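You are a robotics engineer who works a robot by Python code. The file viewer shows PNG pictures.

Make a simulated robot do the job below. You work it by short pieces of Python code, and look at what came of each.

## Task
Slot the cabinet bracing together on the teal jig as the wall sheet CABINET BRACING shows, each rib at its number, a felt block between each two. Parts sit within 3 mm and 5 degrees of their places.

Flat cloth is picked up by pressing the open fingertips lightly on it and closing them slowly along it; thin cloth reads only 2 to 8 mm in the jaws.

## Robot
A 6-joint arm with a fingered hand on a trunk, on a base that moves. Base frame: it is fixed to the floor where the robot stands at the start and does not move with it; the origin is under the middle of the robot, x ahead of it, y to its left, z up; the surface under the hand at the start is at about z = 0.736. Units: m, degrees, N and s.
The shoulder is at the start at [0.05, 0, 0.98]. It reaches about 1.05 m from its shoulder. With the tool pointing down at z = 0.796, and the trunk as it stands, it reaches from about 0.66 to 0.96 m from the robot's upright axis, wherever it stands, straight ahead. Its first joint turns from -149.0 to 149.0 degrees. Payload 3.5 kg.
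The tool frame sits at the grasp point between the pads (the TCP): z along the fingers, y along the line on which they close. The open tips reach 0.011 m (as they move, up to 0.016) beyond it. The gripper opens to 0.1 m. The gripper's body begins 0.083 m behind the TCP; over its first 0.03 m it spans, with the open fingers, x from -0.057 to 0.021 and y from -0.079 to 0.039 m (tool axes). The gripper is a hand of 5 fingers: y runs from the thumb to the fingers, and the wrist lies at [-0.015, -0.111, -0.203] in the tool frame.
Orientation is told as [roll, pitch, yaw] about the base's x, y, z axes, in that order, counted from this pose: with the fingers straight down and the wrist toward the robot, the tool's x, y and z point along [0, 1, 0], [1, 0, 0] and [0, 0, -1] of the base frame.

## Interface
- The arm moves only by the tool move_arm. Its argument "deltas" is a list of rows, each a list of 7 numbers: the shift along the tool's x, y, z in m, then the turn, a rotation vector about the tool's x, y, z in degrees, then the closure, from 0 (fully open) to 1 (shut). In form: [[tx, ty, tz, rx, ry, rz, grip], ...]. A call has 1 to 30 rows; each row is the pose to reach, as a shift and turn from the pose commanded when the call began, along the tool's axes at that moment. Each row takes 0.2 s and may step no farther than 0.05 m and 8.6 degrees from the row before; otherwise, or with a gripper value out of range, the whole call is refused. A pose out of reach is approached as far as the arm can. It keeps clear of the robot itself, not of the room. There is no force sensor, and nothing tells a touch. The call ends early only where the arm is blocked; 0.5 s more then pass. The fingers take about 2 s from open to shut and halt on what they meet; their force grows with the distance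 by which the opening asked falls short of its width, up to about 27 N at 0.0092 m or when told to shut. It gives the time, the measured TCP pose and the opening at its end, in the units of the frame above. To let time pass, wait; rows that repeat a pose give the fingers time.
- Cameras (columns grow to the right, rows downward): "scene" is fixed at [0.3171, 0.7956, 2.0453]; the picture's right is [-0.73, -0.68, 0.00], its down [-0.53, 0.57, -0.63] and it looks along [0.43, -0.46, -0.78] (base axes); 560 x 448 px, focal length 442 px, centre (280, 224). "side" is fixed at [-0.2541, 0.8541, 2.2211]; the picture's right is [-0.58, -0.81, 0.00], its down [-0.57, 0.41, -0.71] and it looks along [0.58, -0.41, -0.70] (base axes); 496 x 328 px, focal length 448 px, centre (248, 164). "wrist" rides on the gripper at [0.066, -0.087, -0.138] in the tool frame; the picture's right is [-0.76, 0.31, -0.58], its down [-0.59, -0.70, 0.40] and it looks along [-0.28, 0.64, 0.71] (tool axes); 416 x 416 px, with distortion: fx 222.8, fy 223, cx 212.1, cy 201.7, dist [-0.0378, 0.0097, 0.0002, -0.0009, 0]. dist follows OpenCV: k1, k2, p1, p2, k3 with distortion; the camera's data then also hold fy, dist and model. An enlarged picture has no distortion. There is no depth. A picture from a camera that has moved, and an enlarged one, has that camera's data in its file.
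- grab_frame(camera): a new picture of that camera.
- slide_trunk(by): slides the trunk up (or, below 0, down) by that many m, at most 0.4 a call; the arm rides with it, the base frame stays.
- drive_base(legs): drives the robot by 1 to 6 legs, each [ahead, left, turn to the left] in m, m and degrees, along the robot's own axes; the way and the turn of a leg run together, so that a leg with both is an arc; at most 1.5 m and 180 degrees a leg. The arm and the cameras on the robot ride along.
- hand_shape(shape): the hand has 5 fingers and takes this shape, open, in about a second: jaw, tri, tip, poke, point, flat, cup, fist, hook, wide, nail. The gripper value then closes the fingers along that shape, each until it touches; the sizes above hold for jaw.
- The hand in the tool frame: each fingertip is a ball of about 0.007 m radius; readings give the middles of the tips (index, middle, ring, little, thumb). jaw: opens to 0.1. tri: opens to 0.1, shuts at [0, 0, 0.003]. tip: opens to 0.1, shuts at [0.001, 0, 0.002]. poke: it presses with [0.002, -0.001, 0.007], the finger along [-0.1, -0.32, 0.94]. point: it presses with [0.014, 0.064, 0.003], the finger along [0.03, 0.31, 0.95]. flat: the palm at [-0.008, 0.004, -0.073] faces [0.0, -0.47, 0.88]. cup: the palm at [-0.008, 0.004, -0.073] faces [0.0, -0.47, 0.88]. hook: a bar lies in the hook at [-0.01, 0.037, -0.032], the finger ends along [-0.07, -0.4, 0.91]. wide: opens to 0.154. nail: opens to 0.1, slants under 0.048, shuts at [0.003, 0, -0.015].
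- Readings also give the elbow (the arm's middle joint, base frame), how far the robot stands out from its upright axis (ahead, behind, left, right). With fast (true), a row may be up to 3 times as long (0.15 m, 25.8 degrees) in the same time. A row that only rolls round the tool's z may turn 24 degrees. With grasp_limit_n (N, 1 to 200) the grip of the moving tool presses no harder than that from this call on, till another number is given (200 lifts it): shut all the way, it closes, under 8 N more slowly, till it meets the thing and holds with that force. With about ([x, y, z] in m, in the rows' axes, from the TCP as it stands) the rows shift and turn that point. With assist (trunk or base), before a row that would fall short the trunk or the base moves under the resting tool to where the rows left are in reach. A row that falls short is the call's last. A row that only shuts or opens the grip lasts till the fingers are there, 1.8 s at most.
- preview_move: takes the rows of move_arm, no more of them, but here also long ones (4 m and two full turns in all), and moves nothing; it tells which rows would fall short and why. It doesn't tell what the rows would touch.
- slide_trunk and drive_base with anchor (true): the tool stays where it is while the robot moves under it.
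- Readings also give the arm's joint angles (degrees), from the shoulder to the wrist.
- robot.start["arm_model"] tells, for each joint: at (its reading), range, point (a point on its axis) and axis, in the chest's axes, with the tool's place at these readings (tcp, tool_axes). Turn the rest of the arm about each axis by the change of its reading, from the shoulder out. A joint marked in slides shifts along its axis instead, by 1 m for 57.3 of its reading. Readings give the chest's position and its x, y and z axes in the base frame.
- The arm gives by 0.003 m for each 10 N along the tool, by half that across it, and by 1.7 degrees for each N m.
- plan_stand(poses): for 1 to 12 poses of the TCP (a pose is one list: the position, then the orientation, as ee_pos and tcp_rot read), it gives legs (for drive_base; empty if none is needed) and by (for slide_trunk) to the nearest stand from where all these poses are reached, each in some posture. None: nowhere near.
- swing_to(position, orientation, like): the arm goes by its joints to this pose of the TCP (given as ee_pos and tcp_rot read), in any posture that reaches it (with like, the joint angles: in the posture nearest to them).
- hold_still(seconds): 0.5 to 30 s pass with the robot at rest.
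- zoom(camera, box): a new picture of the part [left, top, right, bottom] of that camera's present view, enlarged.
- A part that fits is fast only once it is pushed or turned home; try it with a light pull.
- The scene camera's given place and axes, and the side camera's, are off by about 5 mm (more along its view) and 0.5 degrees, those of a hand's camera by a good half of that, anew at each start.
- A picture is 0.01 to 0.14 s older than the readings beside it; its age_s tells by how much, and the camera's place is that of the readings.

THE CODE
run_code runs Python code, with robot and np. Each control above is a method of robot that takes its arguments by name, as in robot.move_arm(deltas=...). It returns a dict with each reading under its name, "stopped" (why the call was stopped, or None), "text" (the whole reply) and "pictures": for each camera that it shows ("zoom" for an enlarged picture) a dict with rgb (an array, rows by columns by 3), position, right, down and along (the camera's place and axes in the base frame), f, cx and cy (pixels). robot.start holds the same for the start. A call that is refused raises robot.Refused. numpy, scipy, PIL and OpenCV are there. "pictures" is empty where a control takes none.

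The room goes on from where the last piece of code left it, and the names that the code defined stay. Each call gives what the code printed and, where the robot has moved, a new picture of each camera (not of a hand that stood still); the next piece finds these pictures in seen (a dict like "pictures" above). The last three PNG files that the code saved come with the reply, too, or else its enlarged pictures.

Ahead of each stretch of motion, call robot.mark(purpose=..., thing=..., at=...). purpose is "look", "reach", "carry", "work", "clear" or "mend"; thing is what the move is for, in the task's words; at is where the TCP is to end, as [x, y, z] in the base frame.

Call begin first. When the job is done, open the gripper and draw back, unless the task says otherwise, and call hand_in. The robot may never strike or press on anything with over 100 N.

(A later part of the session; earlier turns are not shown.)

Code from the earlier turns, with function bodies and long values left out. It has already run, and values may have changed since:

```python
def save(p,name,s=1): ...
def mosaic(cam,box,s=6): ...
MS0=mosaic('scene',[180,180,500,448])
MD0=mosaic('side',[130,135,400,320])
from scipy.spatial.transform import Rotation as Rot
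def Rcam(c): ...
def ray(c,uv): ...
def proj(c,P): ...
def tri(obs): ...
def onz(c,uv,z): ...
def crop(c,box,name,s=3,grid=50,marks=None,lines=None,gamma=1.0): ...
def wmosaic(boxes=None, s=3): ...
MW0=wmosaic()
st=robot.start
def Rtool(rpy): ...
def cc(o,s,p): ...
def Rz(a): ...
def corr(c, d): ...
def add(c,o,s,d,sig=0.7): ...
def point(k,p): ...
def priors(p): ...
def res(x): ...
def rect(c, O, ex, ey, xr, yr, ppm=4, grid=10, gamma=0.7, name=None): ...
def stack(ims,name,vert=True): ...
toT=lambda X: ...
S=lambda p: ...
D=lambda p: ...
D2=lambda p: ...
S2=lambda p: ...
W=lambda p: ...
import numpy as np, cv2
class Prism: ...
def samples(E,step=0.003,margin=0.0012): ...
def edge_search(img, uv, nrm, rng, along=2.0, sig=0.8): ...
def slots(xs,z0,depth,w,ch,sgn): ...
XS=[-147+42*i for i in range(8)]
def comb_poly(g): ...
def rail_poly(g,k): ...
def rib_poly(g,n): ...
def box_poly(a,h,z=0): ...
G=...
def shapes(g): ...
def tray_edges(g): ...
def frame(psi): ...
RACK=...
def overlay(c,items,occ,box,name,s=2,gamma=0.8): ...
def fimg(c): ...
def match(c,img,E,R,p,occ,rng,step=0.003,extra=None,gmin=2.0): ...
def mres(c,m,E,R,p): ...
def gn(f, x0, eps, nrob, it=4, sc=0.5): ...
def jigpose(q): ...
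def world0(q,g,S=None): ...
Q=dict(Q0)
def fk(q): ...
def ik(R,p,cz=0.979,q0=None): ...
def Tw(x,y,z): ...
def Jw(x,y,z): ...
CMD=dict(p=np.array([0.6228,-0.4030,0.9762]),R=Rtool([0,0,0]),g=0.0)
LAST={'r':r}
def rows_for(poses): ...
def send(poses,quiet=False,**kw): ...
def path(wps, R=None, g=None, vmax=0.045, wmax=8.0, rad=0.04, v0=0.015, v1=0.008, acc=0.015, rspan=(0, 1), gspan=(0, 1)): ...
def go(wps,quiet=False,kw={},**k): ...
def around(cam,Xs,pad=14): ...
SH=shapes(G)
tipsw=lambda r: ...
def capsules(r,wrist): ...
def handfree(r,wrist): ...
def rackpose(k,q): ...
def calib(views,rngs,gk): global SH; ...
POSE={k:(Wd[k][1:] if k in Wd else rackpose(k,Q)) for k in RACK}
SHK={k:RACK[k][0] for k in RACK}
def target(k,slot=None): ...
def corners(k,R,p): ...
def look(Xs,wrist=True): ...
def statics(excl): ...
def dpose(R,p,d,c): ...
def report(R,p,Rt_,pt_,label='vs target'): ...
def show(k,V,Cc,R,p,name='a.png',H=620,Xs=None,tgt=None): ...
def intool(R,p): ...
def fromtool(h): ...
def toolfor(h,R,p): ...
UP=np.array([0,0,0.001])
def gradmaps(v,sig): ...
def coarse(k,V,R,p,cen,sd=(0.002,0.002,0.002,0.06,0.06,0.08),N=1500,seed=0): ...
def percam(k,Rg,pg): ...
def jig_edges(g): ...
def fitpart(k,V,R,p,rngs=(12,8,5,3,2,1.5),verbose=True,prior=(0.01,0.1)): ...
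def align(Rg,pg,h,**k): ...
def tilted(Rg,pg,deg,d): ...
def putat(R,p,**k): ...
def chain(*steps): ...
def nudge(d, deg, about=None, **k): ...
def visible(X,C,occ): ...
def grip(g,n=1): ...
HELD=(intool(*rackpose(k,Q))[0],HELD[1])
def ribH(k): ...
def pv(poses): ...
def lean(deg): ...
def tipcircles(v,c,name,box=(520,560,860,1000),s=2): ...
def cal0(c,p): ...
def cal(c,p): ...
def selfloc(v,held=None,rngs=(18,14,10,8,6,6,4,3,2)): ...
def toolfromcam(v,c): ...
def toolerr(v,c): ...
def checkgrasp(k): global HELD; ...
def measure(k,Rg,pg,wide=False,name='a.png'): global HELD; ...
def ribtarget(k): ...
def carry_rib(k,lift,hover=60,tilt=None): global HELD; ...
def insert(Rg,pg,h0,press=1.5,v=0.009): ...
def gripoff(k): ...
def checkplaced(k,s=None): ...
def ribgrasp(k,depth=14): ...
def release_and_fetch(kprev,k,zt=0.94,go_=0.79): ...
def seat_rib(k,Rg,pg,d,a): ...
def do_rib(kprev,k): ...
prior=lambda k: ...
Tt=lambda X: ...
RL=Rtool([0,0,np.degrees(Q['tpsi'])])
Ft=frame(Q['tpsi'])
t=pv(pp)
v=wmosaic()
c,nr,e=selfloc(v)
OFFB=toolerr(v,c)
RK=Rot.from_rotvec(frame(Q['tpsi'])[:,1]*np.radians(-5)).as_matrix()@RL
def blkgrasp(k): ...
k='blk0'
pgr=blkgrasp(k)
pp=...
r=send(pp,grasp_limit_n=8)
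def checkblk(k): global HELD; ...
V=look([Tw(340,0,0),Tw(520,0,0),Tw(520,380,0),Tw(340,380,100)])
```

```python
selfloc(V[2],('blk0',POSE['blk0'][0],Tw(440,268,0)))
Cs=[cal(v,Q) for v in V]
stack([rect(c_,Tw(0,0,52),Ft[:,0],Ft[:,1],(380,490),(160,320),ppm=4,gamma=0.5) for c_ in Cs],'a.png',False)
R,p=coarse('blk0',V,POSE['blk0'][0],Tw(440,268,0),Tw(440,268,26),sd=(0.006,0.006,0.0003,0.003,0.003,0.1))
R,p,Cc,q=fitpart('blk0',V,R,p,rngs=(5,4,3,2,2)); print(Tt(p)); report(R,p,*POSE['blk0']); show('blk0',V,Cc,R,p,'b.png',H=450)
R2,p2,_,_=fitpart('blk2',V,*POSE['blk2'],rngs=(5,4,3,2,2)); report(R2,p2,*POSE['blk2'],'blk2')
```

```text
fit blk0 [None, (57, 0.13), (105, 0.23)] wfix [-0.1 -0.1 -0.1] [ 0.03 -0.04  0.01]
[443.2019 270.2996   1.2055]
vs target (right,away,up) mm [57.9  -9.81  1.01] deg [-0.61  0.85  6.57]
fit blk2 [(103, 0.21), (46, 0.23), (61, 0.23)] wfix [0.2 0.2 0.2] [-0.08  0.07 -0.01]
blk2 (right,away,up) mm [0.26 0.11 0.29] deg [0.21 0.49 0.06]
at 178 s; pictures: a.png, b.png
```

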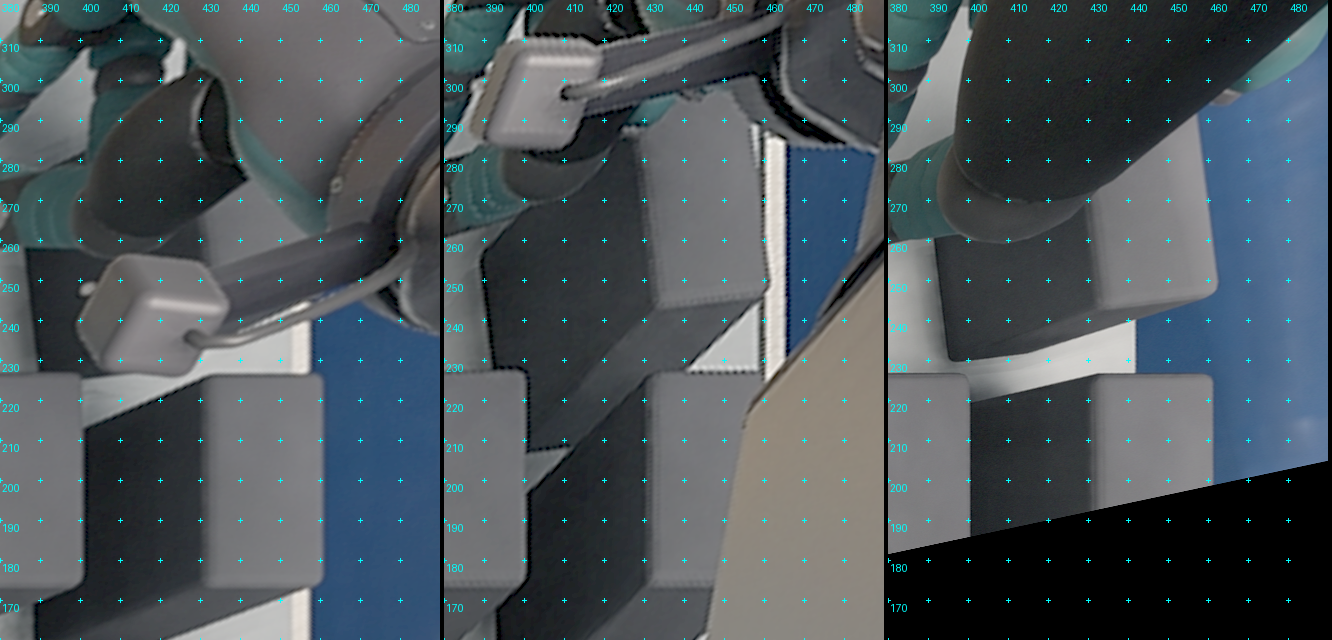

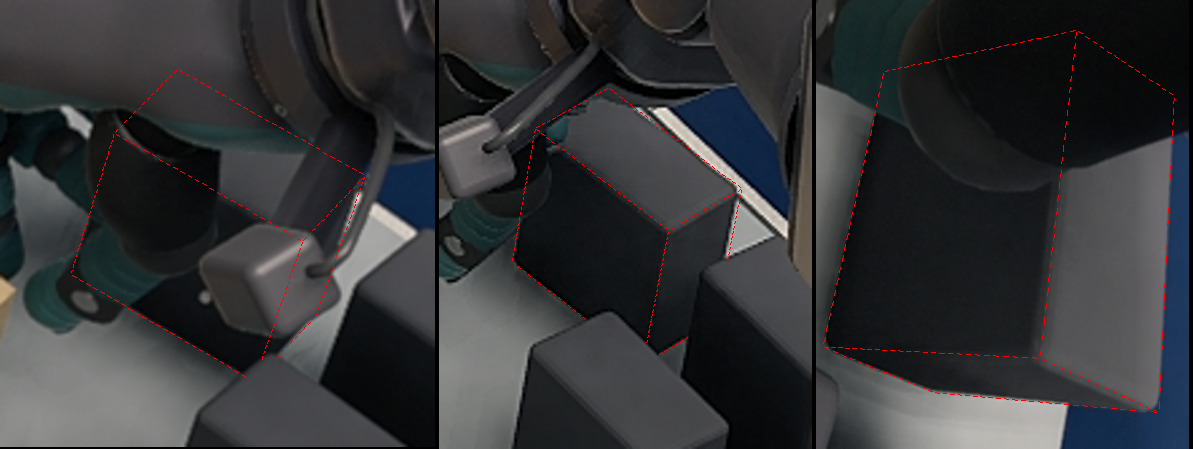

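```python
POSE['blk0']=(Rz(np.radians(6.6))@POSE['blk0'][0],Tw(443.2,270.3,0.2))
OFFB=np.array([0.0024,0.0,0.0002])
def blkgrasp(k,depth=9.0,dx=-0.0012): return POSE[k][1]+UP*(52-depth)-RK@np.array([dx,-0.0025,0.003])-OFFB
k='blk1'; pgr=blkgrasp(k)
robot.mark(purpose='mend',thing='felt block',at=[float(v) for v in pgr])
pp=path([CMD['p']+UP*35,pgr+UP*35,pgr],R=RK,g=0.32,rad=0.015,v0=0.008,v1=0.005,acc=0.005,vmax=0.018,gspan=(0.05,0.5))
r=send(pp,grasp_limit_n=200); print(r['fingertips'])
checkblk(k); tipcircles(LAST['V'][2],LAST['Cc'][2],'b.png',(400,560,860,1100),1.6)
```

```text
t 180.8 rows 10 err [ 1.6 -2.   1.7] [ 0.1  -0.01  0.08] w 0.0673 stop None
[[-0.0002, 0.0405, 0.0037], [-0.0074, -0.0111, -0.0315], [-0.0241, -0.0166, -0.0414], [-0.0329, -0.0162, -0.0489], [0.0001, -0.0425, 0.0036]]
tool-cmd [ 3.2 -1.2  0.8] [0.22 0.09 0.12]
fit blk1 [(149, 0.37), (109, 0.28), (128, 0.54)] wfix [-0.2 -0.2 -0.2] [ 0.08 -0.04 -0.01]
vs rack (right,away,up) mm [-0.18 -0.29  1.1 ] deg [ 0.58 -0.89  0.61]
at 181 s; pictures: scene, wrist, side, a.png, b.png
```

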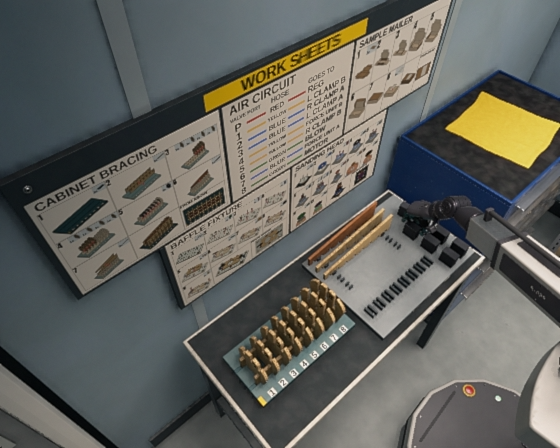

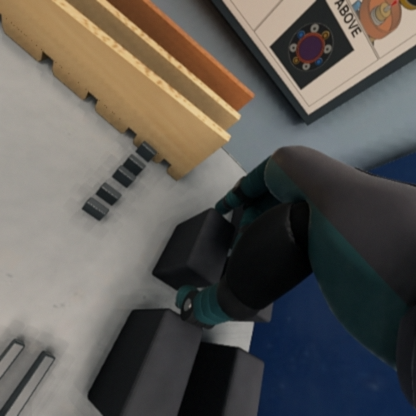

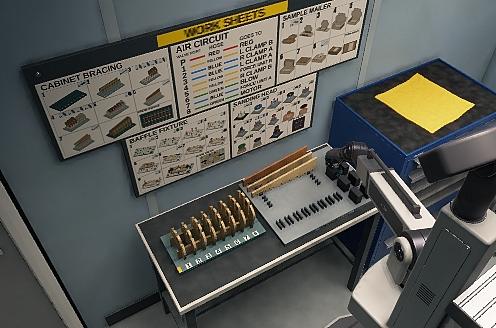

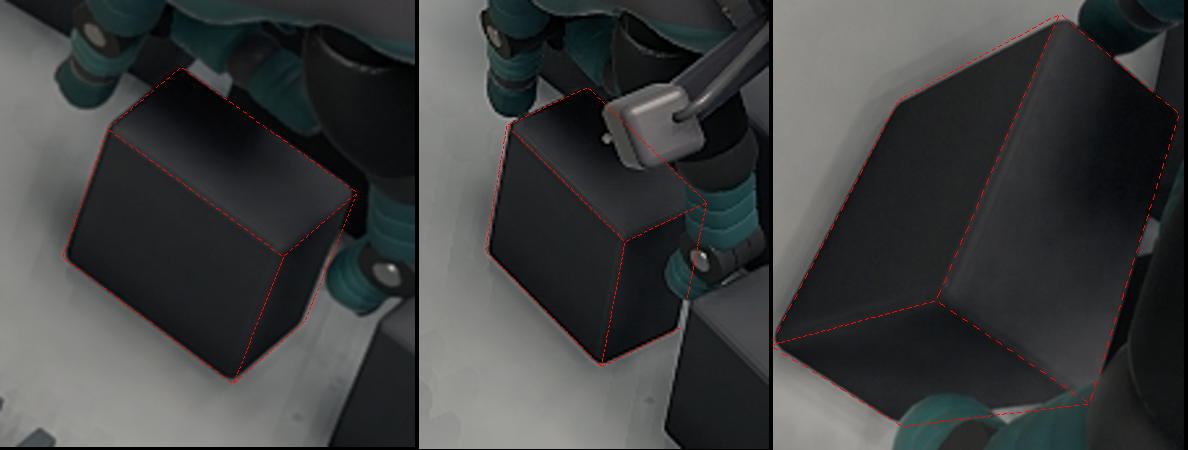

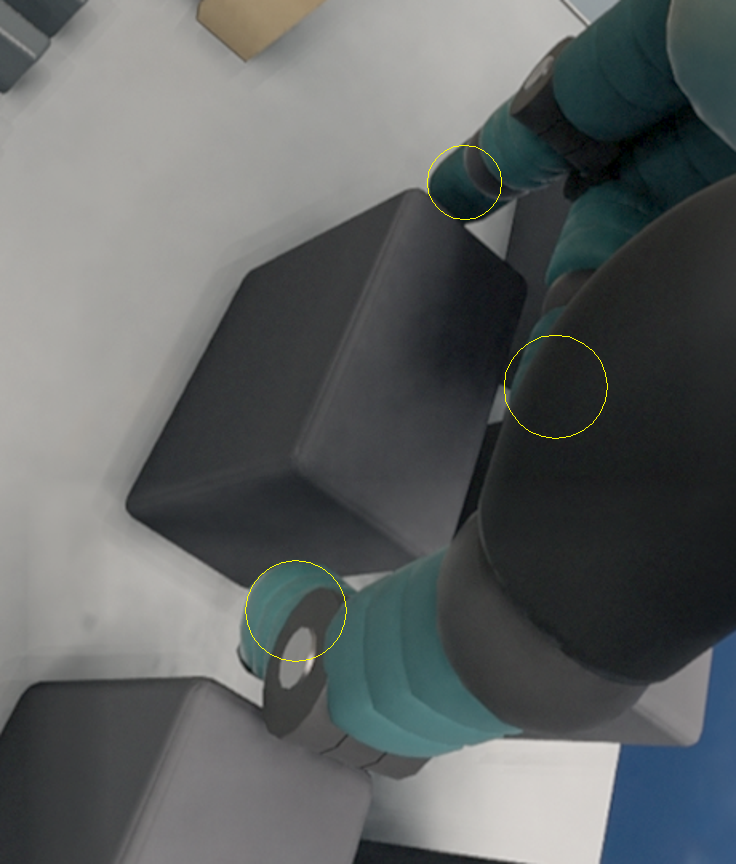

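```python
robot.mark(purpose='reach',thing='felt block',at=[float(v) for v in CMD['p']])
r=send(grip(0.51,1),grasp_limit_n=3); print(r['fingertips'])
checkblk(k); tipcircles(LAST['V'][2],LAST['Cc'][2],'b.png',(400,560,860,1100),1.4)
```

```text
t 182.3 rows 1 err [ 1.6 -1.9  2.1] [ 0.09 -0.11  0.08] w 0.0501 stop None
[[-0.0002, 0.0296, 0.0036], [-0.0077, -0.0139, -0.0368], [-0.0235, -0.0184, -0.046], [-0.0321, -0.0168, -0.0524], [0.0009, -0.036, 0.0023]]
tool-cmd [ 3.1 -1.1  1. ] [0.23 0.07 0.11]
fit blk1 [(140, 0.27), (109, 0.31), (115, 0.37)] wfix [-0.  -0.3 -0.2] [ 0.09 -0.02  0.03]
vs rack (right,away,up) mm [ 0.47 -0.43 -0.03] deg [ 1.28 -1.01 -0.14]
at 182 s; pictures: scene, wrist, side, a.png, b.png
```

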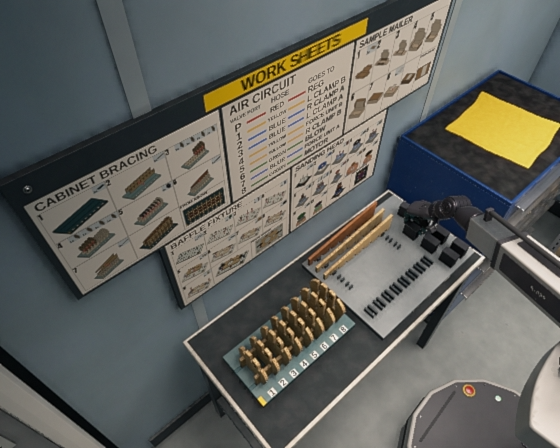

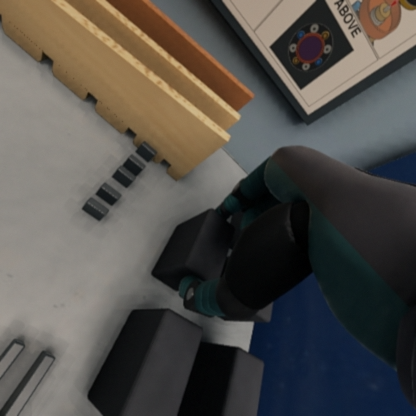

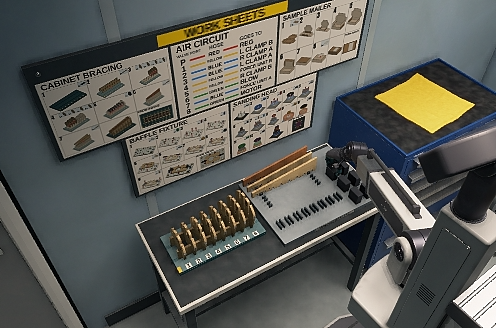

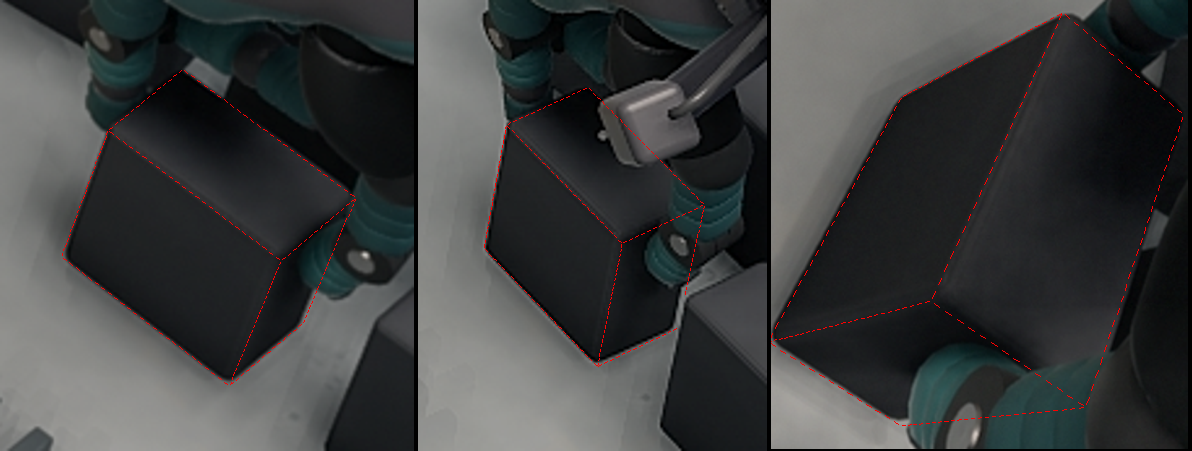

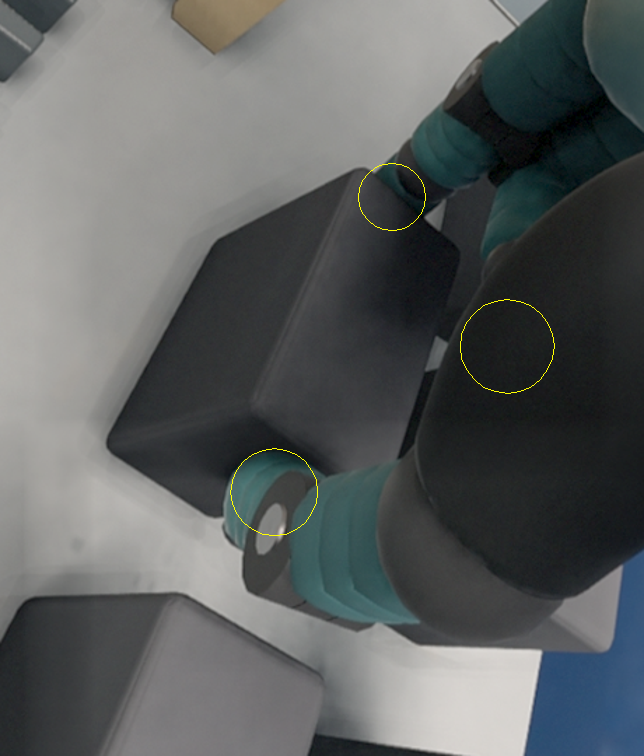

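```python
def blktarget(n):
    # pocket between rib n and n+1
    F_=jigpose(Q)[0]; a=[POSE[f'rib{m}'][1]+POSE[f'rib{m}'][0]@np.array([0,0,0.07]) for m in (n,n+1)]
    c=[POSE[j][1]+POSE[j][0]@np.array([(XS[n-1]+21)*1e-3,0,0.05]) for j in ('combA','combB')]
    x=(F_.T@((a[0]+a[1])/2-jigpose(Q)[1]))[0]; y=(F_.T@((c[0]+c[1])/2-jigpose(Q)[1]))[1]
    return F_@Rz(-np.pi/2),Jw(x*1000,y*1000,0.8)
Rg,pg=blktarget(1); HELD=intool(*POSE[k])
robot.mark(purpose='carry',thing='felt block',at=[float(v) for v in pg+UP*76])
r=go([CMD['p']+UP*40],v0=0.005,acc=0.006,v1=0.008); measure(k,POSE[k][0],POSE[k][1])
```

```text
t 183.7 rows 5 err [ 1.6 -0.6  0.8] [ 0.1  -0.01  0.08] w 0.0526 stop None
fit blk1 [(133, 0.25), (116, 0.25), (107, 0.39)] wfix [-0.3 -0.2 -0.3] [ 0.05 -0.06 -0.02]
vs target (right,away,up) mm [ 0.18 -1.19 40.4 ] deg [ 1.39 -1.31  1.25]
tips [[-0.2, 29.6, 3.6], [-7.9, -14.8, -39.8], [-0.8, -34.8, 2.7]] tool-cmd [ 2.6 -1.1  0.6] [0.07 0.03 0.  ]
at 184 s; pictures: scene, wrist, side, a.png
```

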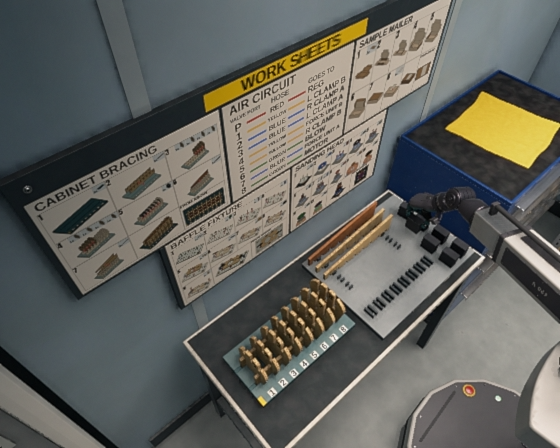

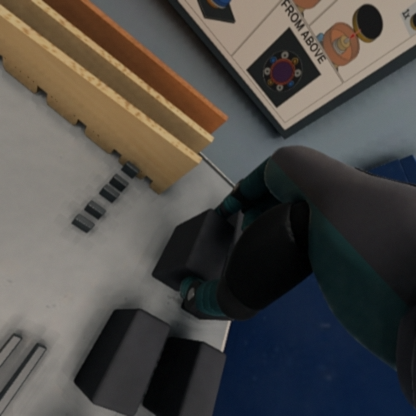

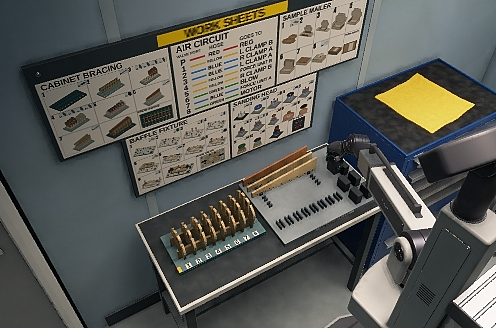

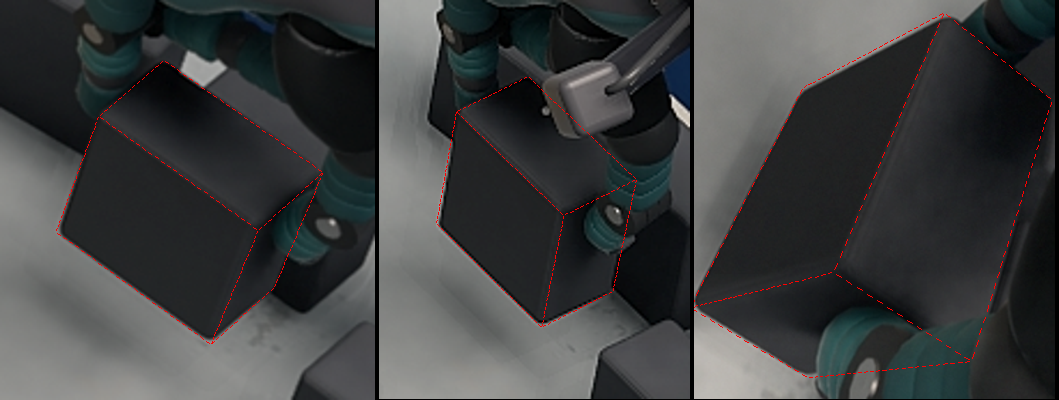

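```python
import itertools
BK=dict(l=54.,w=30.,h=52.,r=2.5)
def silh(R,p,C,b,sel=None):
    r_=b['r']; hs=np.array([b['l']/2-r_,b['w']/2-r_,b['h']/2-r_])*1e-3; cen=np.array([0,0,b['h']/2e3]); c=R.T@(C-p)-cen; E=[]; keep=[]
    for ax in range(3):
        i,j=[a for a in range(3) if a!=ax]
        for si,sj in itertools.product((-1,1),(-1,1)):
            fi=si*c[i]>hs[i]+r_*1e-3; fj=sj*c[j]>hs[j]+r_*1e-3
            if (sel is None and fi!=fj) or (sel is not None and (ax,si,sj) in sel):
                a=np.zeros(3); a[i]=si*hs[i]; a[j]=sj*hs[j]; d=a-c; d[ax]=0; n=np.zeros(3); n[i],n[j]=-d[j],d[i]; n/=np.linalg.norm(n)
                if n[i]*si+n[j]*sj<0: n=-n
                e=np.eye(3)[ax]*(hs[ax]-0.001); E.append((a+n*r_*1e-3-e+cen,a+n*r_*1e-3+e+cen)); keep.append((ax,si,sj))
    return np.array(E),keep
def fitblk(k,V,R,p,rngs=(6,4,3,2,2),prior=(0.01,0.1),occ=None,verbose=True):
    occ=occ if occ is not None else [(SH[SHK[j]],)+tuple(POSE[j]) for j in POSE if j!=k]; C=[cal(v,Q) for v in V]; HF=[handfree(v['r'],v['cam']=='wrist') for v in V]; tot=np.zeros(6)
    for rng in rngs:
        M=[]; cen=p+R@np.array([0,0,0.026])
        for v,c,hf in zip(V,C,HF):
            E,_=silh(R,p,c['position'],BK); m=match(c,fimg(v),E,R,p,occ,rng*(2 if v['cam']=='wrist' else 1),step=0.0015,extra=hf,gmin=2.5)
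            if m: M.append((c,m,E,0.6 if v['cam']=='wrist' else 1))
        nr=sum(len(m['I']) for _,m,_,_ in M)
        f=lambda x:np.concatenate([mres(c,m,E,*dpose(R,p,x,cen))*w for c,m,E,w in M]+[(tot+x)[:3]/prior[0],(tot+x)[3:]/prior[1]])
        x,res_,cov=gn(f,np.zeros(6),np.full(6,1e-5),nr,sc=max(0.4,rng/4)); R,p=dpose(R,p,x,cen); tot+=x
    q=[(len(m['I']),round(float(np.median(abs(mres(c,m,E,R,p)))),2)) for c,m,E,w in M]
    if verbose: print('fitblk',k,q)
    return R,p,C,q
# size the block on the start pictures
occ0=[(SH[RACK[j][0]],)+rackpose(j,Q) for j in RACK]; names=[j for j in RACK if j[:3]=='blk']; off=np.zeros(3)
for rng in (3,2,2):
    M=[]
    for v in (MS0,MD0,MW0):
        c=cal(v,Q) if v is not MW0 else corr(cal0(v,Q),np.array([Q[f'n2_{j}'] for j in range(6)]))
        for j in names:
            R_,p_=rackpose(j,Q); p_=p_+Ft@off*1e-3; E,sel=silh(R_,p_,c['position'],BK); m=match(c,fimg(v),E,R_,p_,[o for o,n in zip(occ0,RACK) if n!=j],rng,step=0.002,extra=handfree(st,v is MW0))
            if m: M.append((c,m,j,sel))
    def f(x):
        b=dict(zip('lwhr',x[:4])); o=[]
        for c,m,j,sel in M:
            R_,p_=rackpose(j,Q); p_=p_+Ft@x[4:]*1e-3; o.append(mres(c,m,silh(R_,p_,c['position'],b,sel)[0],R_,p_))
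        return np.concatenate(o)
    x,res_,cov=gn(f,np.r_[[BK[a] for a in 'lwhr'],off],np.full(7,0.01),10**6); BK=dict(zip('lwhr',x[:4])); off=x[4:]; print(x.round(2),np.median(abs(res_)))
R,p,Cc,q=fitblk(k,LAST['V'],LAST['R'],LAST['p']); report(R,p,*POSE[k])
```

```text
[53.6  29.69 54.94  2.85 -0.03 -0.11  0.03] 0.08533865299080329
[53.6  29.69 54.93  2.83 -0.03 -0.11  0.04] 0.08190639758267546
[53.6  29.69 54.93  2.83 -0.03 -0.11  0.04] 0.08241631203755917
fitblk blk1 [(99, 0.13), (81, 0.08), (77, 0.1)]
vs target (right,away,up) mm [ 0.28 -1.07 38.7 ] deg [ 0.6  -0.8   0.88]
at 184 s; pictures: none, as the robot has not moved
```

```python
SH['blk']=Prism(box_poly(53.0,54.0),29.0); HELD=intool(R,p)
for j in names:
    if j not in ('blk0',): POSE[j]=rackpose(j,Q)
def showblk(V,Cc,R,p,name='a.png',H=420,pad=70):
    ims=[]
    for v,c in zip(V,Cc):
        E,_=silh(R,p,c['position'],BK); L=[(proj(c,R@a+p),proj(c,R@b+p)) for a,b in E]; uv=np.array([q for l in L for q in l]); h,w=v['rgb'].shape[:2]
        l,t=np.maximum(uv.min(0)-pad,0); rr,b=np.minimum(uv.max(0)+pad,[w,h]); ims.append(crop(v,[l,t,rr,b],None,H/(b-t),0,lines=L,gamma=0.6))
    stack(ims,name,False)
def measblk(k,Rg,pg):
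    global HELD
    R,p=fromtool(HELD); V=look(corners(k,R,p)); c,nr,e=selfloc(V[2],(k,R,p))
    R,p,Cc,q=fitblk(k,V,R,p,rngs=(9,7,5,4,3,2,2)); d,a=report(R,p,Rg,pg); HELD=intool(R,p); LAST.update(V=V,Cc=Cc,R=R,p=p); showblk(V,Cc,R,p)
    print('tips',(np.array(LAST['r']['fingertips'])[:]*1000).round(1).tolist(),end=' '); toolerr(V[2],Cc[2]); return d,a
def carry_blk(k,n,first=False):
    Rg,pg=blktarget(n); Rt_,pt_=toolfor(HELD,Rg,pg); hov=ribH(f'rib{n+1}')+7
    robot.mark(purpose='carry',thing='felt block',at=[float(v) for v in pt_+UP*(hov-80)])
    zt=pt_[2]+0.162; W=[np.r_[CMD['p'][:2],zt-0.06],np.r_[(Jw(215,0,0))[:2],zt]]
    W+=[np.r_[pt_[:2],max(zt-0.006*(7-n),pt_[2]+(hov+14)*1e-3)],pt_+UP*hov]
    pp=path(W,R=Rt_,rad=[0.05,0.06,0.018],v0=0.006,v1=0.005,acc=0.009,vmax=0.042,rspan=(0.2,0.8)); t=pv(pp)
    if not t.startswith('every'): raise RuntimeError(t)
    send(pp); return Rg,pg
n=1; Rg,pg=carry_blk(k,n); d,a=measblk(k,Rg,pg)
for j in ('rib1','rib2','rib3','rib4'):
    R_,p_,_,q=fitpart(j,LAST['V'],*POSE[j],rngs=(5,4,3,2,1.5),verbose=False); report(R_,p_,*target(j),j+str(q)); POSE[j]=(R_,p_)
```

```text
t 189.5 rows 24 err [1.7 0.6 0.7] [ 0.18 -0.23 -0.06] w 0.0516 stop None
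fitblk blk1 [(35, 0.07), (61, 0.15), (76, 0.1)]
vs target (right,away,up) mm [ -1.45   0.59 111.33] deg [ 0.59  0.14 -0.93]
tips [[-0.2, 29.6, 3.6], [-7.9, -14.8, -39.8], [-22.8, -17.7, -48.3], [-31.9, -17.0, -56.9], [0.3, -36.2, 2.9]] tool-cmd [ 3.4 -0.3 -0.7] [ 0.03 -0.19 -0.12]
rib1[(125, 0.26), (199, 0.16), (264, 0.32)] (right,away,up) mm [0.1  0.16 1.18] deg [-0.01 -0.13 -0.05]
rib2[(28, 0.16), (154, 0.18), (183, 0.3)] (right,away,up) mm [ 0.03 -0.18  0.57] deg [0.01 0.05 0.02]
rib3[None, (180, 0.27), (90, 0.25)] (right,away,up) mm [-0.26 -0.08  0.84] deg [-0.1   1.7  -0.54]
rib4[None, (117, 0.32), (135, 0.25)] (right,away,up) mm [ 0.11 -0.13  0.67] deg [-0.02  0.16 -0.18]
at 190 s; pictures: scene, wrist, side, a.png
```

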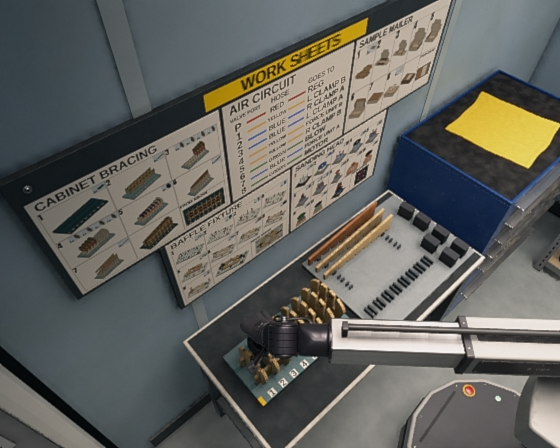

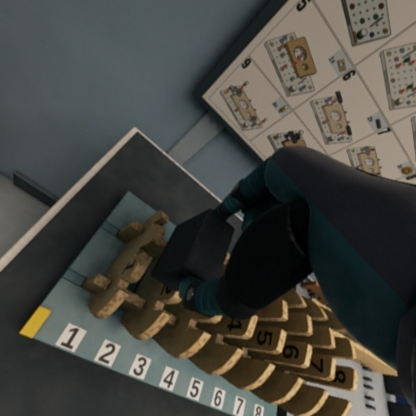

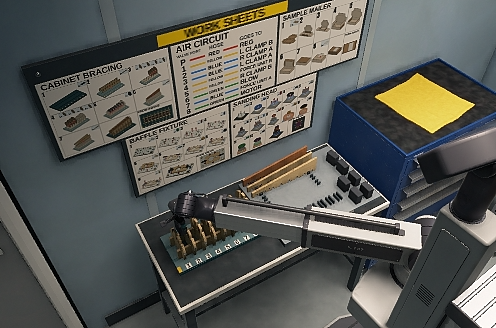

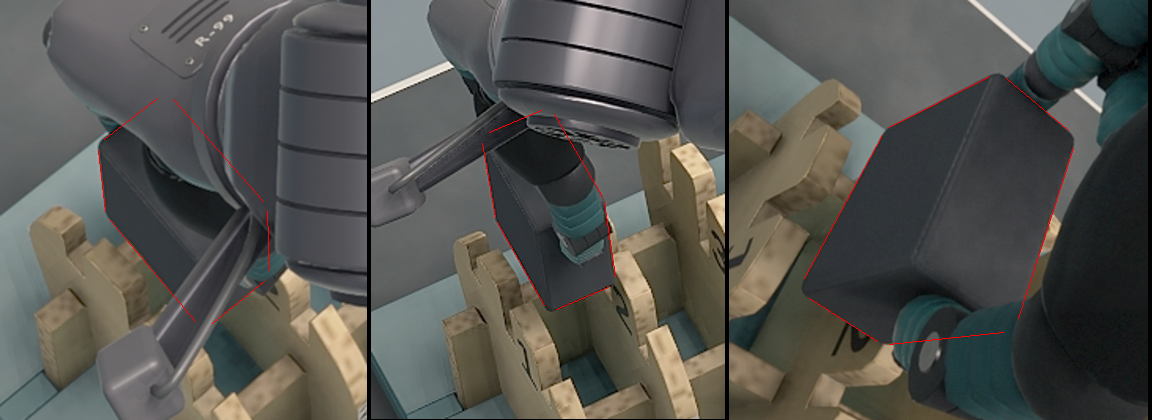

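```python
def lower_blk(Rg,pg,h0,h1,v=0.010):
    R1,p1=toolfor(HELD,Rg,pg+UP*h0); R2,p2=toolfor(HELD,Rg,pg+UP*h1)
    return chain(lambda:path([p1],R=R1,v0=0.002,v1=0.002,acc=0.002,wmax=1.2),lambda:path([p2],R=R2,v0=0.004,v1=0.003,acc=0.003,vmax=v))
send(lower_blk(Rg,pg,109,58)); d,a=measblk(k,Rg,pg)
```

```text
t 191.8 rows 10 err [ 0.8 -0.6 -0.2] [ 0.03 -0.2   0.01] w 0.0533 stop None
fitblk blk1 [(15, 0.04), (24, 0.08), (26, 0.06)]
vs target (right,away,up) mm [ 1.21  0.66 56.29] deg [-1.78 -0.12  0.57]
tips [[-0.1, 30.7, 3.5], [-7.9, -14.8, -39.8], [-22.8, -17.7, -48.3], [-31.9, -17.0, -56.9], [-1.3, -34.8, 2.9]] tool-cmd [ 3.5 -0.3 -1.6] [-0.02 -0.13 -0.03]
at 192 s; pictures: scene, wrist, side, a.png
```

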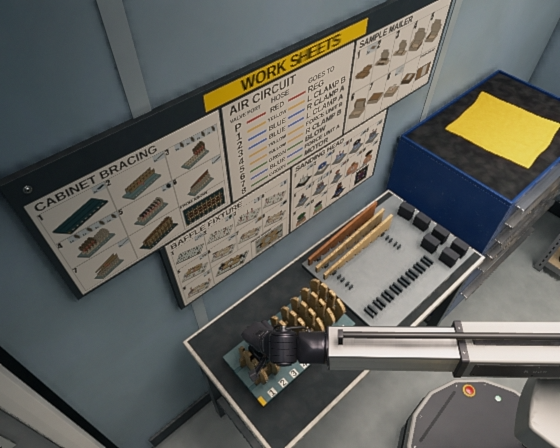

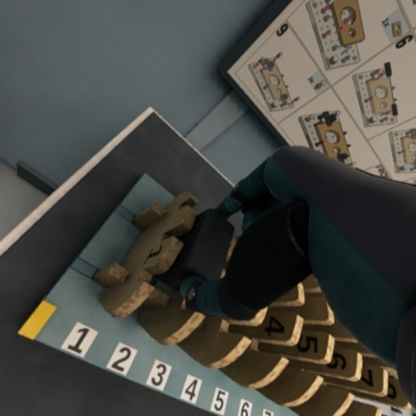

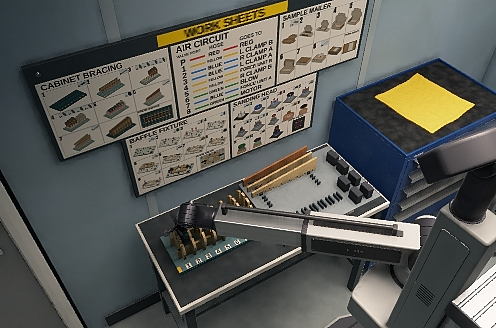

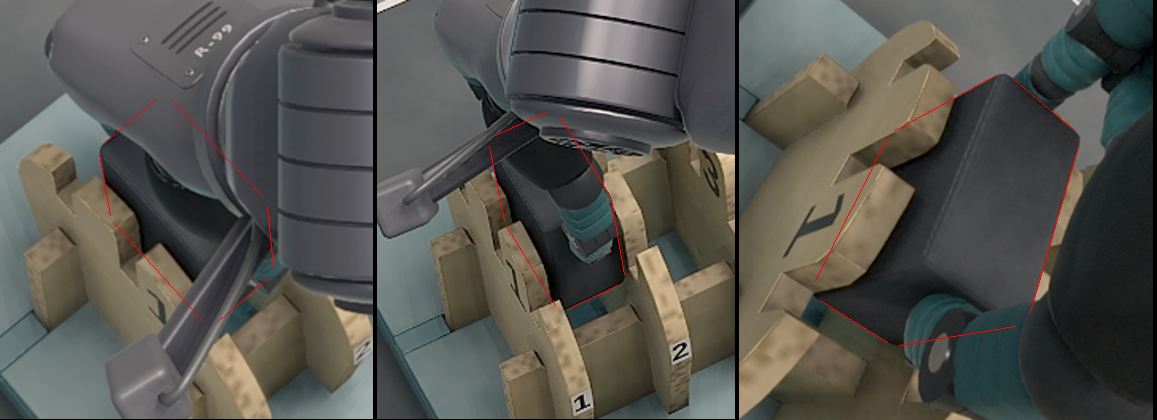

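```python
send(chain(lambda:nudge([-0.8,-0.9,-3],[0.8,0,0],v0=0.003,v1=0.003,wmax=1),lambda:nudge([0,0,-20],[0,0,0],v0=0.005,v1=0.003,acc=0.003,vmax=0.008))); d,a=measblk(k,Rg,pg)
for j in ('rib1','rib2'):
    R_,p_,_,q=fitpart(j,LAST['V'],*POSE[j],rngs=(5,4,3,2,1.5),verbose=False); report(R_,p_,*target(j),j+str(q))
```

```text
t 193.3 rows 6 err [ 1.4 -0.7 -0.8] [ 0.02 -0.3   0.01] w 0.0544 stop None
fitblk blk1 [(5, 0.04), (1, 0.0)]
vs target (right,away,up) mm [ 0.36 -0.1  33.39] deg [-0.83  0.33  0.59]
tips [[0.1, 29.7, 3.8], [-7.9, -14.8, -39.8], [-22.8, -17.7, -48.3], [-31.9, -17.0, -56.9], [0.2, -35.5, 3.2]] tool-cmd [ 4.1 -0.7 -1. ] [-0.04 -0.07 -0.02]
rib1[(153, 0.15), (150, 0.16), (266, 0.31)] (right,away,up) mm [0.03 0.23 1.21] deg [ 0.01  0.   -0.14]
rib2[None, (95, 0.28), (83, 0.28)] (right,away,up) mm [-0.01 -0.31  0.54] deg [-0.13  0.28 -0.23]
at 193 s; pictures: scene, wrist, side, a.png
```

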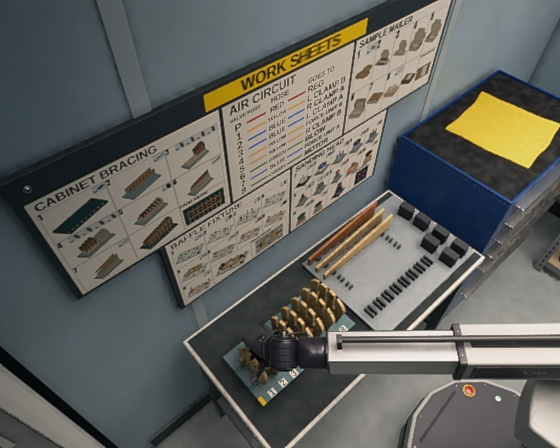

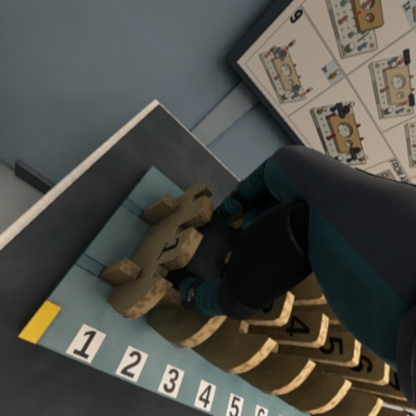

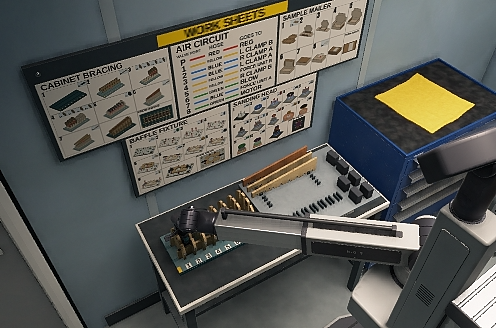

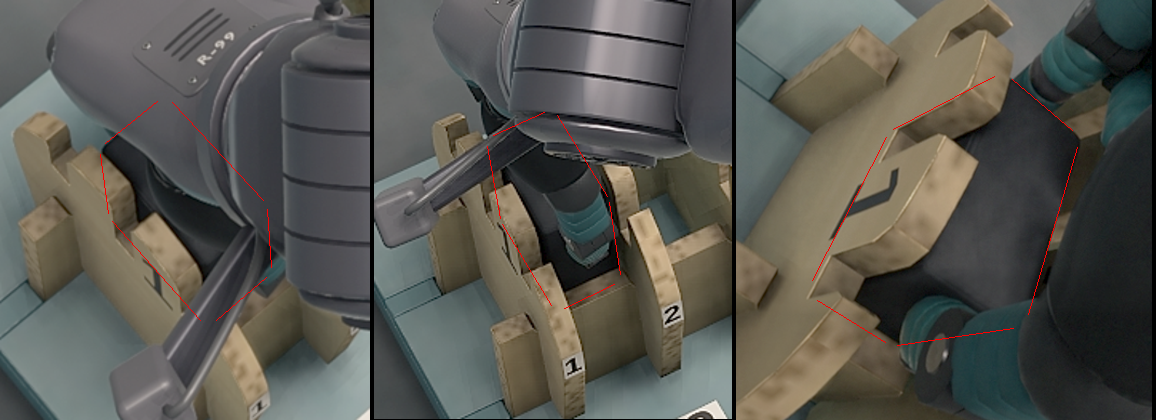

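```python
OFFB=np.array([0.0028,-0.0009,0.0007])
def blkgrasp(k,depth=11.0,dx=-0.0015,Rk=None): return POSE[k][1]+UP*(55-depth)-(RK if Rk is None else Rk)@np.array([dx,-0.0028,0.003])-OFFB
def release_blk(k,n):
    robot.mark(purpose='clear',thing='felt block',at=[float(v) for v in CMD['p']+UP*45])
    send(grip(0.37),quiet=True); POSE[k]=blktarget(n)
def reach_blk(k,n,g=0.33,Rk=None,shift=0):
    Rk=RK if Rk is None else Rk; pgr=blkgrasp(k,Rk=Rk)+shift
    robot.mark(purpose='reach',thing='felt block',at=[float(v) for v in pgr])
    top=Q['jz']+(ribH(f'rib{min(n+2,8)}')+28)*1e-3
    W=[np.r_[CMD['p'][:2],top],Jw(165,0,ribH('rib8')+32),pgr+UP*55,pgr]
    pp=path(W,R=Rk,g=g,rad=[0.018,0.05,0.03],v0=0.012,v1=0.005,acc=0.010,rspan=(0.15,0.8),gspan=(0.15,0.6)); t=pv(pp)
    if not t.startswith('every'): raise RuntimeError(t)
    return pp
def checkblk(k):
    global HELD
    V=look(corners(k,*POSE[k])); c,nr,e=selfloc(V[2],(k,)+tuple(POSE[k])); e=toolerr(V[2],c)
    R,p,Cc,q=fitblk(k,V,*POSE[k]); d,a=report(R,p,*POSE[k],'vs rack'); HELD=intool(R,p); LAST.update(R=R,p=p,V=V,Cc=Cc); showblk(V,Cc,R,p,H=330)
    print((np.array(LAST['r']['fingertips'])[[0,4]]*1000).round(1).tolist(),LAST['r']['gripper_width']); return d,a
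def checkjig(js,name='b.png'):
    V=look(np.vstack([corners(j,*POSE[j]) for j in ('combA','combB','rib8','rib1')]),wrist=False)
    for j in js:
        R,p,Cc,q=fitpart(j,V,*POSE[j],rngs=(5,4,3,2,1.5,1.5),verbose=False); report(R,p,*target(j,SLOT.get(j)),j); POSE[j]=(R,p)
    if name: stack([crop(v,[0,0,v['rgb'].shape[1],v['rgb'].shape[0]],None,1,0,gamma=0.6) for v in V],name,False)
    return V
SLOT={'combA':34,'combB':-34}
release_blk(k,1); k='blk3'
pp=reach_blk(k,1); send(pp); r=send(grip(0.51)); checkblk(k); checkjig(['rib1','rib2','rib3','rib4'])
```

```text
Traceback (most recent call last):
  File "code81", line 28, in <module>
    pp=reach_blk(k,1); send(pp); r=send(grip(0.51)); checkblk(k); checkjig(['rib1','rib2','rib3','rib4'])
  File "code81", line 13, in reach_blk
    if not t.startswith('every'): raise RuntimeError(t)
                                  ^^^^^^^^^^^^^^^^^^^^^
RuntimeError: would fall short: row 15, 16, 17, 18, 19 (row 15: joint 3 at its end (1 is at the shoulder); short by 0.022 m and 0.0 degrees; another posture of the arm reaches the last pose; with assist the robot looks for a place from which the rows are in reach)
at 195 s; pictures: scene, wrist, side
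```

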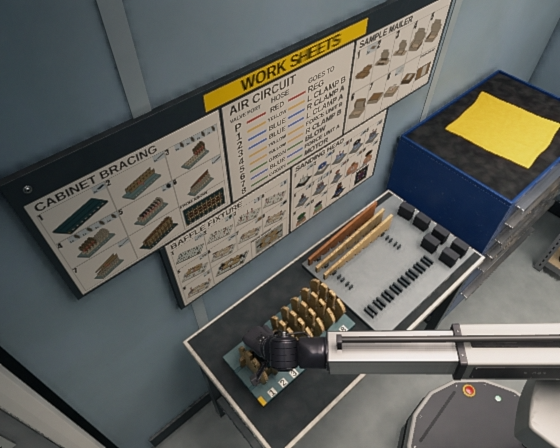

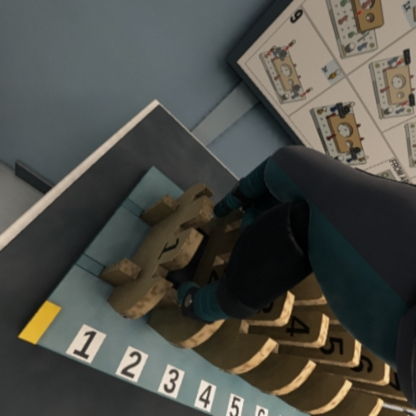

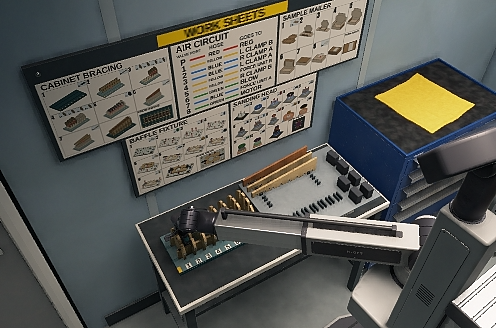

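```python
def reach_blk(k,n,g=0.33,Rk=None,shift=0,via=None):
    Rk=RK if Rk is None else Rk; pgr=blkgrasp(k,Rk=Rk)+shift
    robot.mark(purpose='reach',thing='felt block',at=[float(v) for v in pgr])
    top=Q['jz']+(ribH(f'rib{min(n+2,8)}')+28)*1e-3
    W=[np.r_[CMD['p'][:2],top],Jw(165,0,ribH('rib8')+32)]+([via] if via is not None else [])+[pgr+UP*55,pgr]
    pp=path(W,R=Rk,g=g,rad=[0.018,0.05]+([0.1] if via is not None else [])+[0.03],v0=0.012,v1=0.005,acc=0.010,rspan=(0.15,0.8),gspan=(0.15,0.6)); t=pv(pp)
    if not t.startswith('every'): raise RuntimeError(t)
    return pp
k='blk4'
pp=reach_blk(k,1,via=Tw(270,175,125)); send(pp); r=send(grip(0.51)); checkblk(k); VJ=checkjig(['rib1','rib2','rib3','rib4'])
```

```text
t 200.1 rows 24 err [ 1.2 -1.2 -0.2] [-0.1   0.01 -0.22] w 0.0674 stop None
t 202.0 rows 1 err [ 0.4 -0.6  0.5] [-0.1   0.01 -0.22] w 0.0499 stop None
tool-cmd [ 2.1 -0.8 -0.7] [-0.04  0.18 -0.19]
fitblk blk4 [(70, 0.08), (55, 0.04), (76, 0.09)]
vs rack (right,away,up) mm [-0.12 -1.43  0.25] deg [ 0.74 -1.1   0.65]
[[-0.2, 30.6, 4.3], [0.2, -35.1, 3.3]] 0.0499
rib1 (right,away,up) mm [0.03 0.21 1.42] deg [ 0.05 -0.03 -0.09]
rib2 (right,away,up) mm [ 0.07 -0.18  0.87] deg [ 0.02  0.09 -0.07]
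rib3 (right,away,up) mm [-0.65  0.1   0.96] deg [ 0.05  1.71 -0.03]
rib4 (right,away,up) mm [0.19 0.11 0.69] deg [ 0.1   0.01 -0.04]
at 202 s; pictures: scene, wrist, side, a.png, b.png
```

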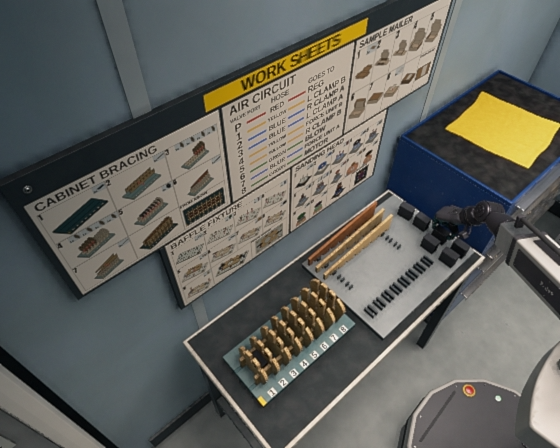

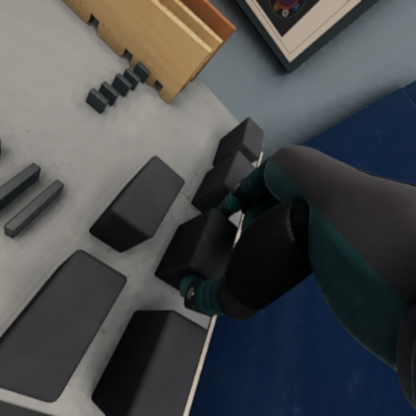

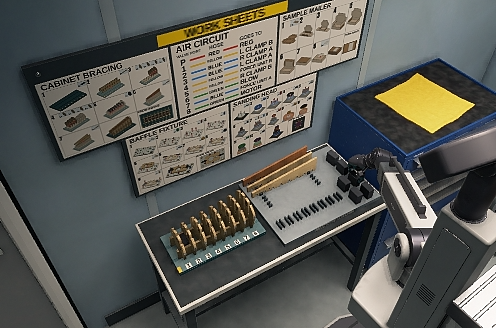

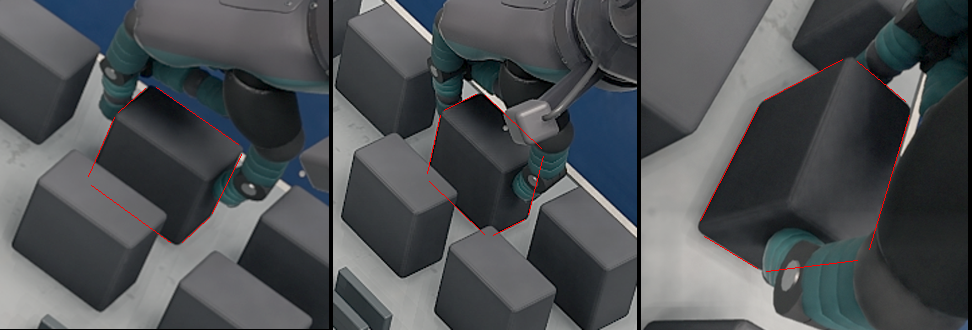

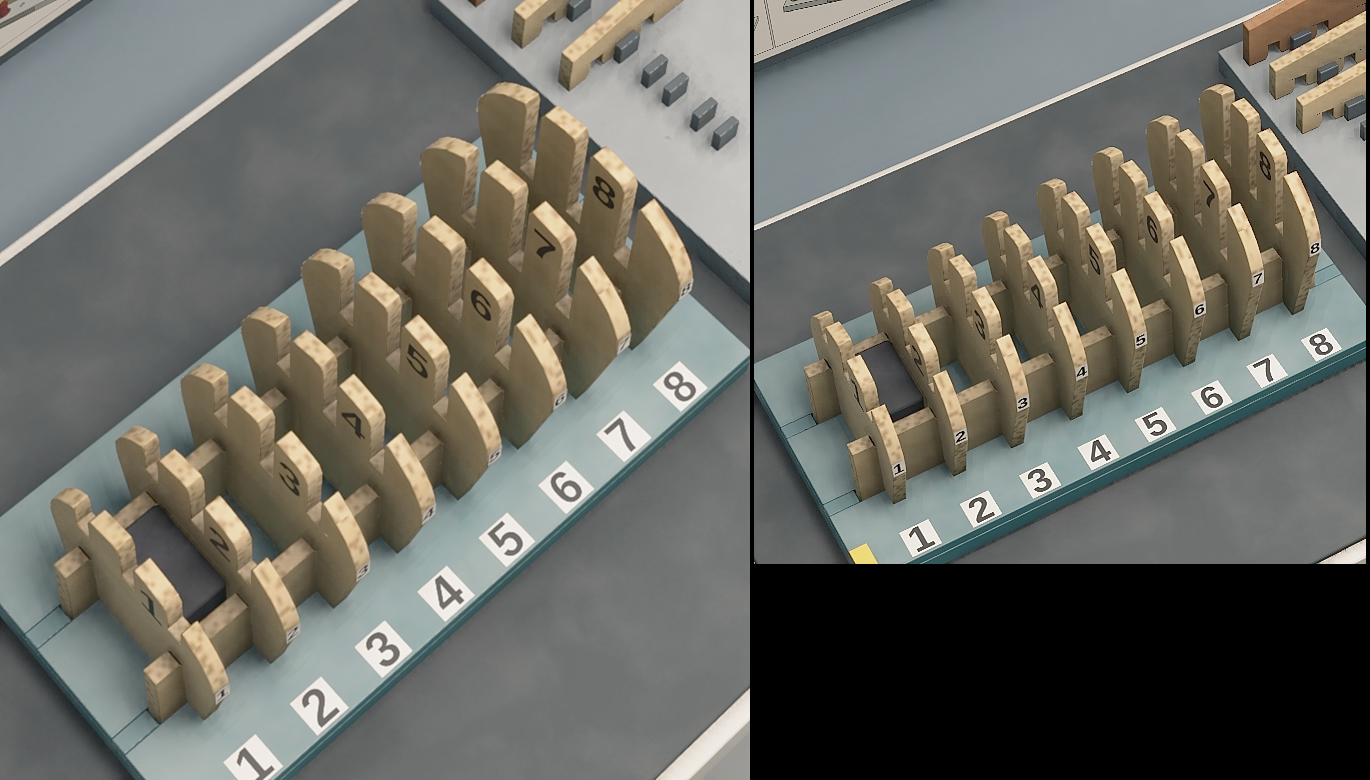

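```python
def carry_blk(k,n,via=None):
    Rg,pg=blktarget(n); Rt_,pt_=toolfor(HELD,Rg,pg); hov=ribH(f'rib{n+1}')+7
    robot.mark(purpose='carry',thing='felt block',at=[float(v) for v in pt_+UP*(hov-80)])
    zt=pt_[2]+0.162; W=[CMD['p']+UP*85]+([via] if via is not None else [])+[np.r_[(Jw(215,0,0))[:2],zt]]
    W+=[np.r_[pt_[:2],max(zt-0.006*(7-n),pt_[2]+(hov+14)*1e-3)],pt_+UP*hov]
    pp=path(W,R=Rt_,rad=[0.028]+([0.1] if via is not None else [])+[0.05,0.018],v0=0.006,v1=0.005,acc=0.009,vmax=0.042,rspan=(0.2,0.8)); t=pv(pp)
    if not t.startswith('every'): raise RuntimeError(t)
    send(pp); return Rg,pg
n=2; Rg,pg=carry_blk(k,n,via=Tw(270,175,165)); d,a=measblk(k,Rg,pg)
```

```text
t 207.8 rows 25 err [ 2.  -1.8  0.4] [-0.2  -0.03  0.01] w 0.0527 stop None
fitblk blk4 [(37, 0.08), (55, 0.08), (78, 0.1)]
vs target (right,away,up) mm [ -0.88   1.25 117.54] deg [-0.15  1.    0.83]
tips [[0.8, 30.5, 3.9], [-7.6, -13.7, -41.2], [-22.8, -18.2, -48.0], [-31.6, -16.9, -54.4], [0.3, -36.2, 3.3]] tool-cmd [ 3.5 -0.7 -0.6] [-0.21  0.1   0.02]
at 208 s; pictures: scene, wrist, side, a.png
```

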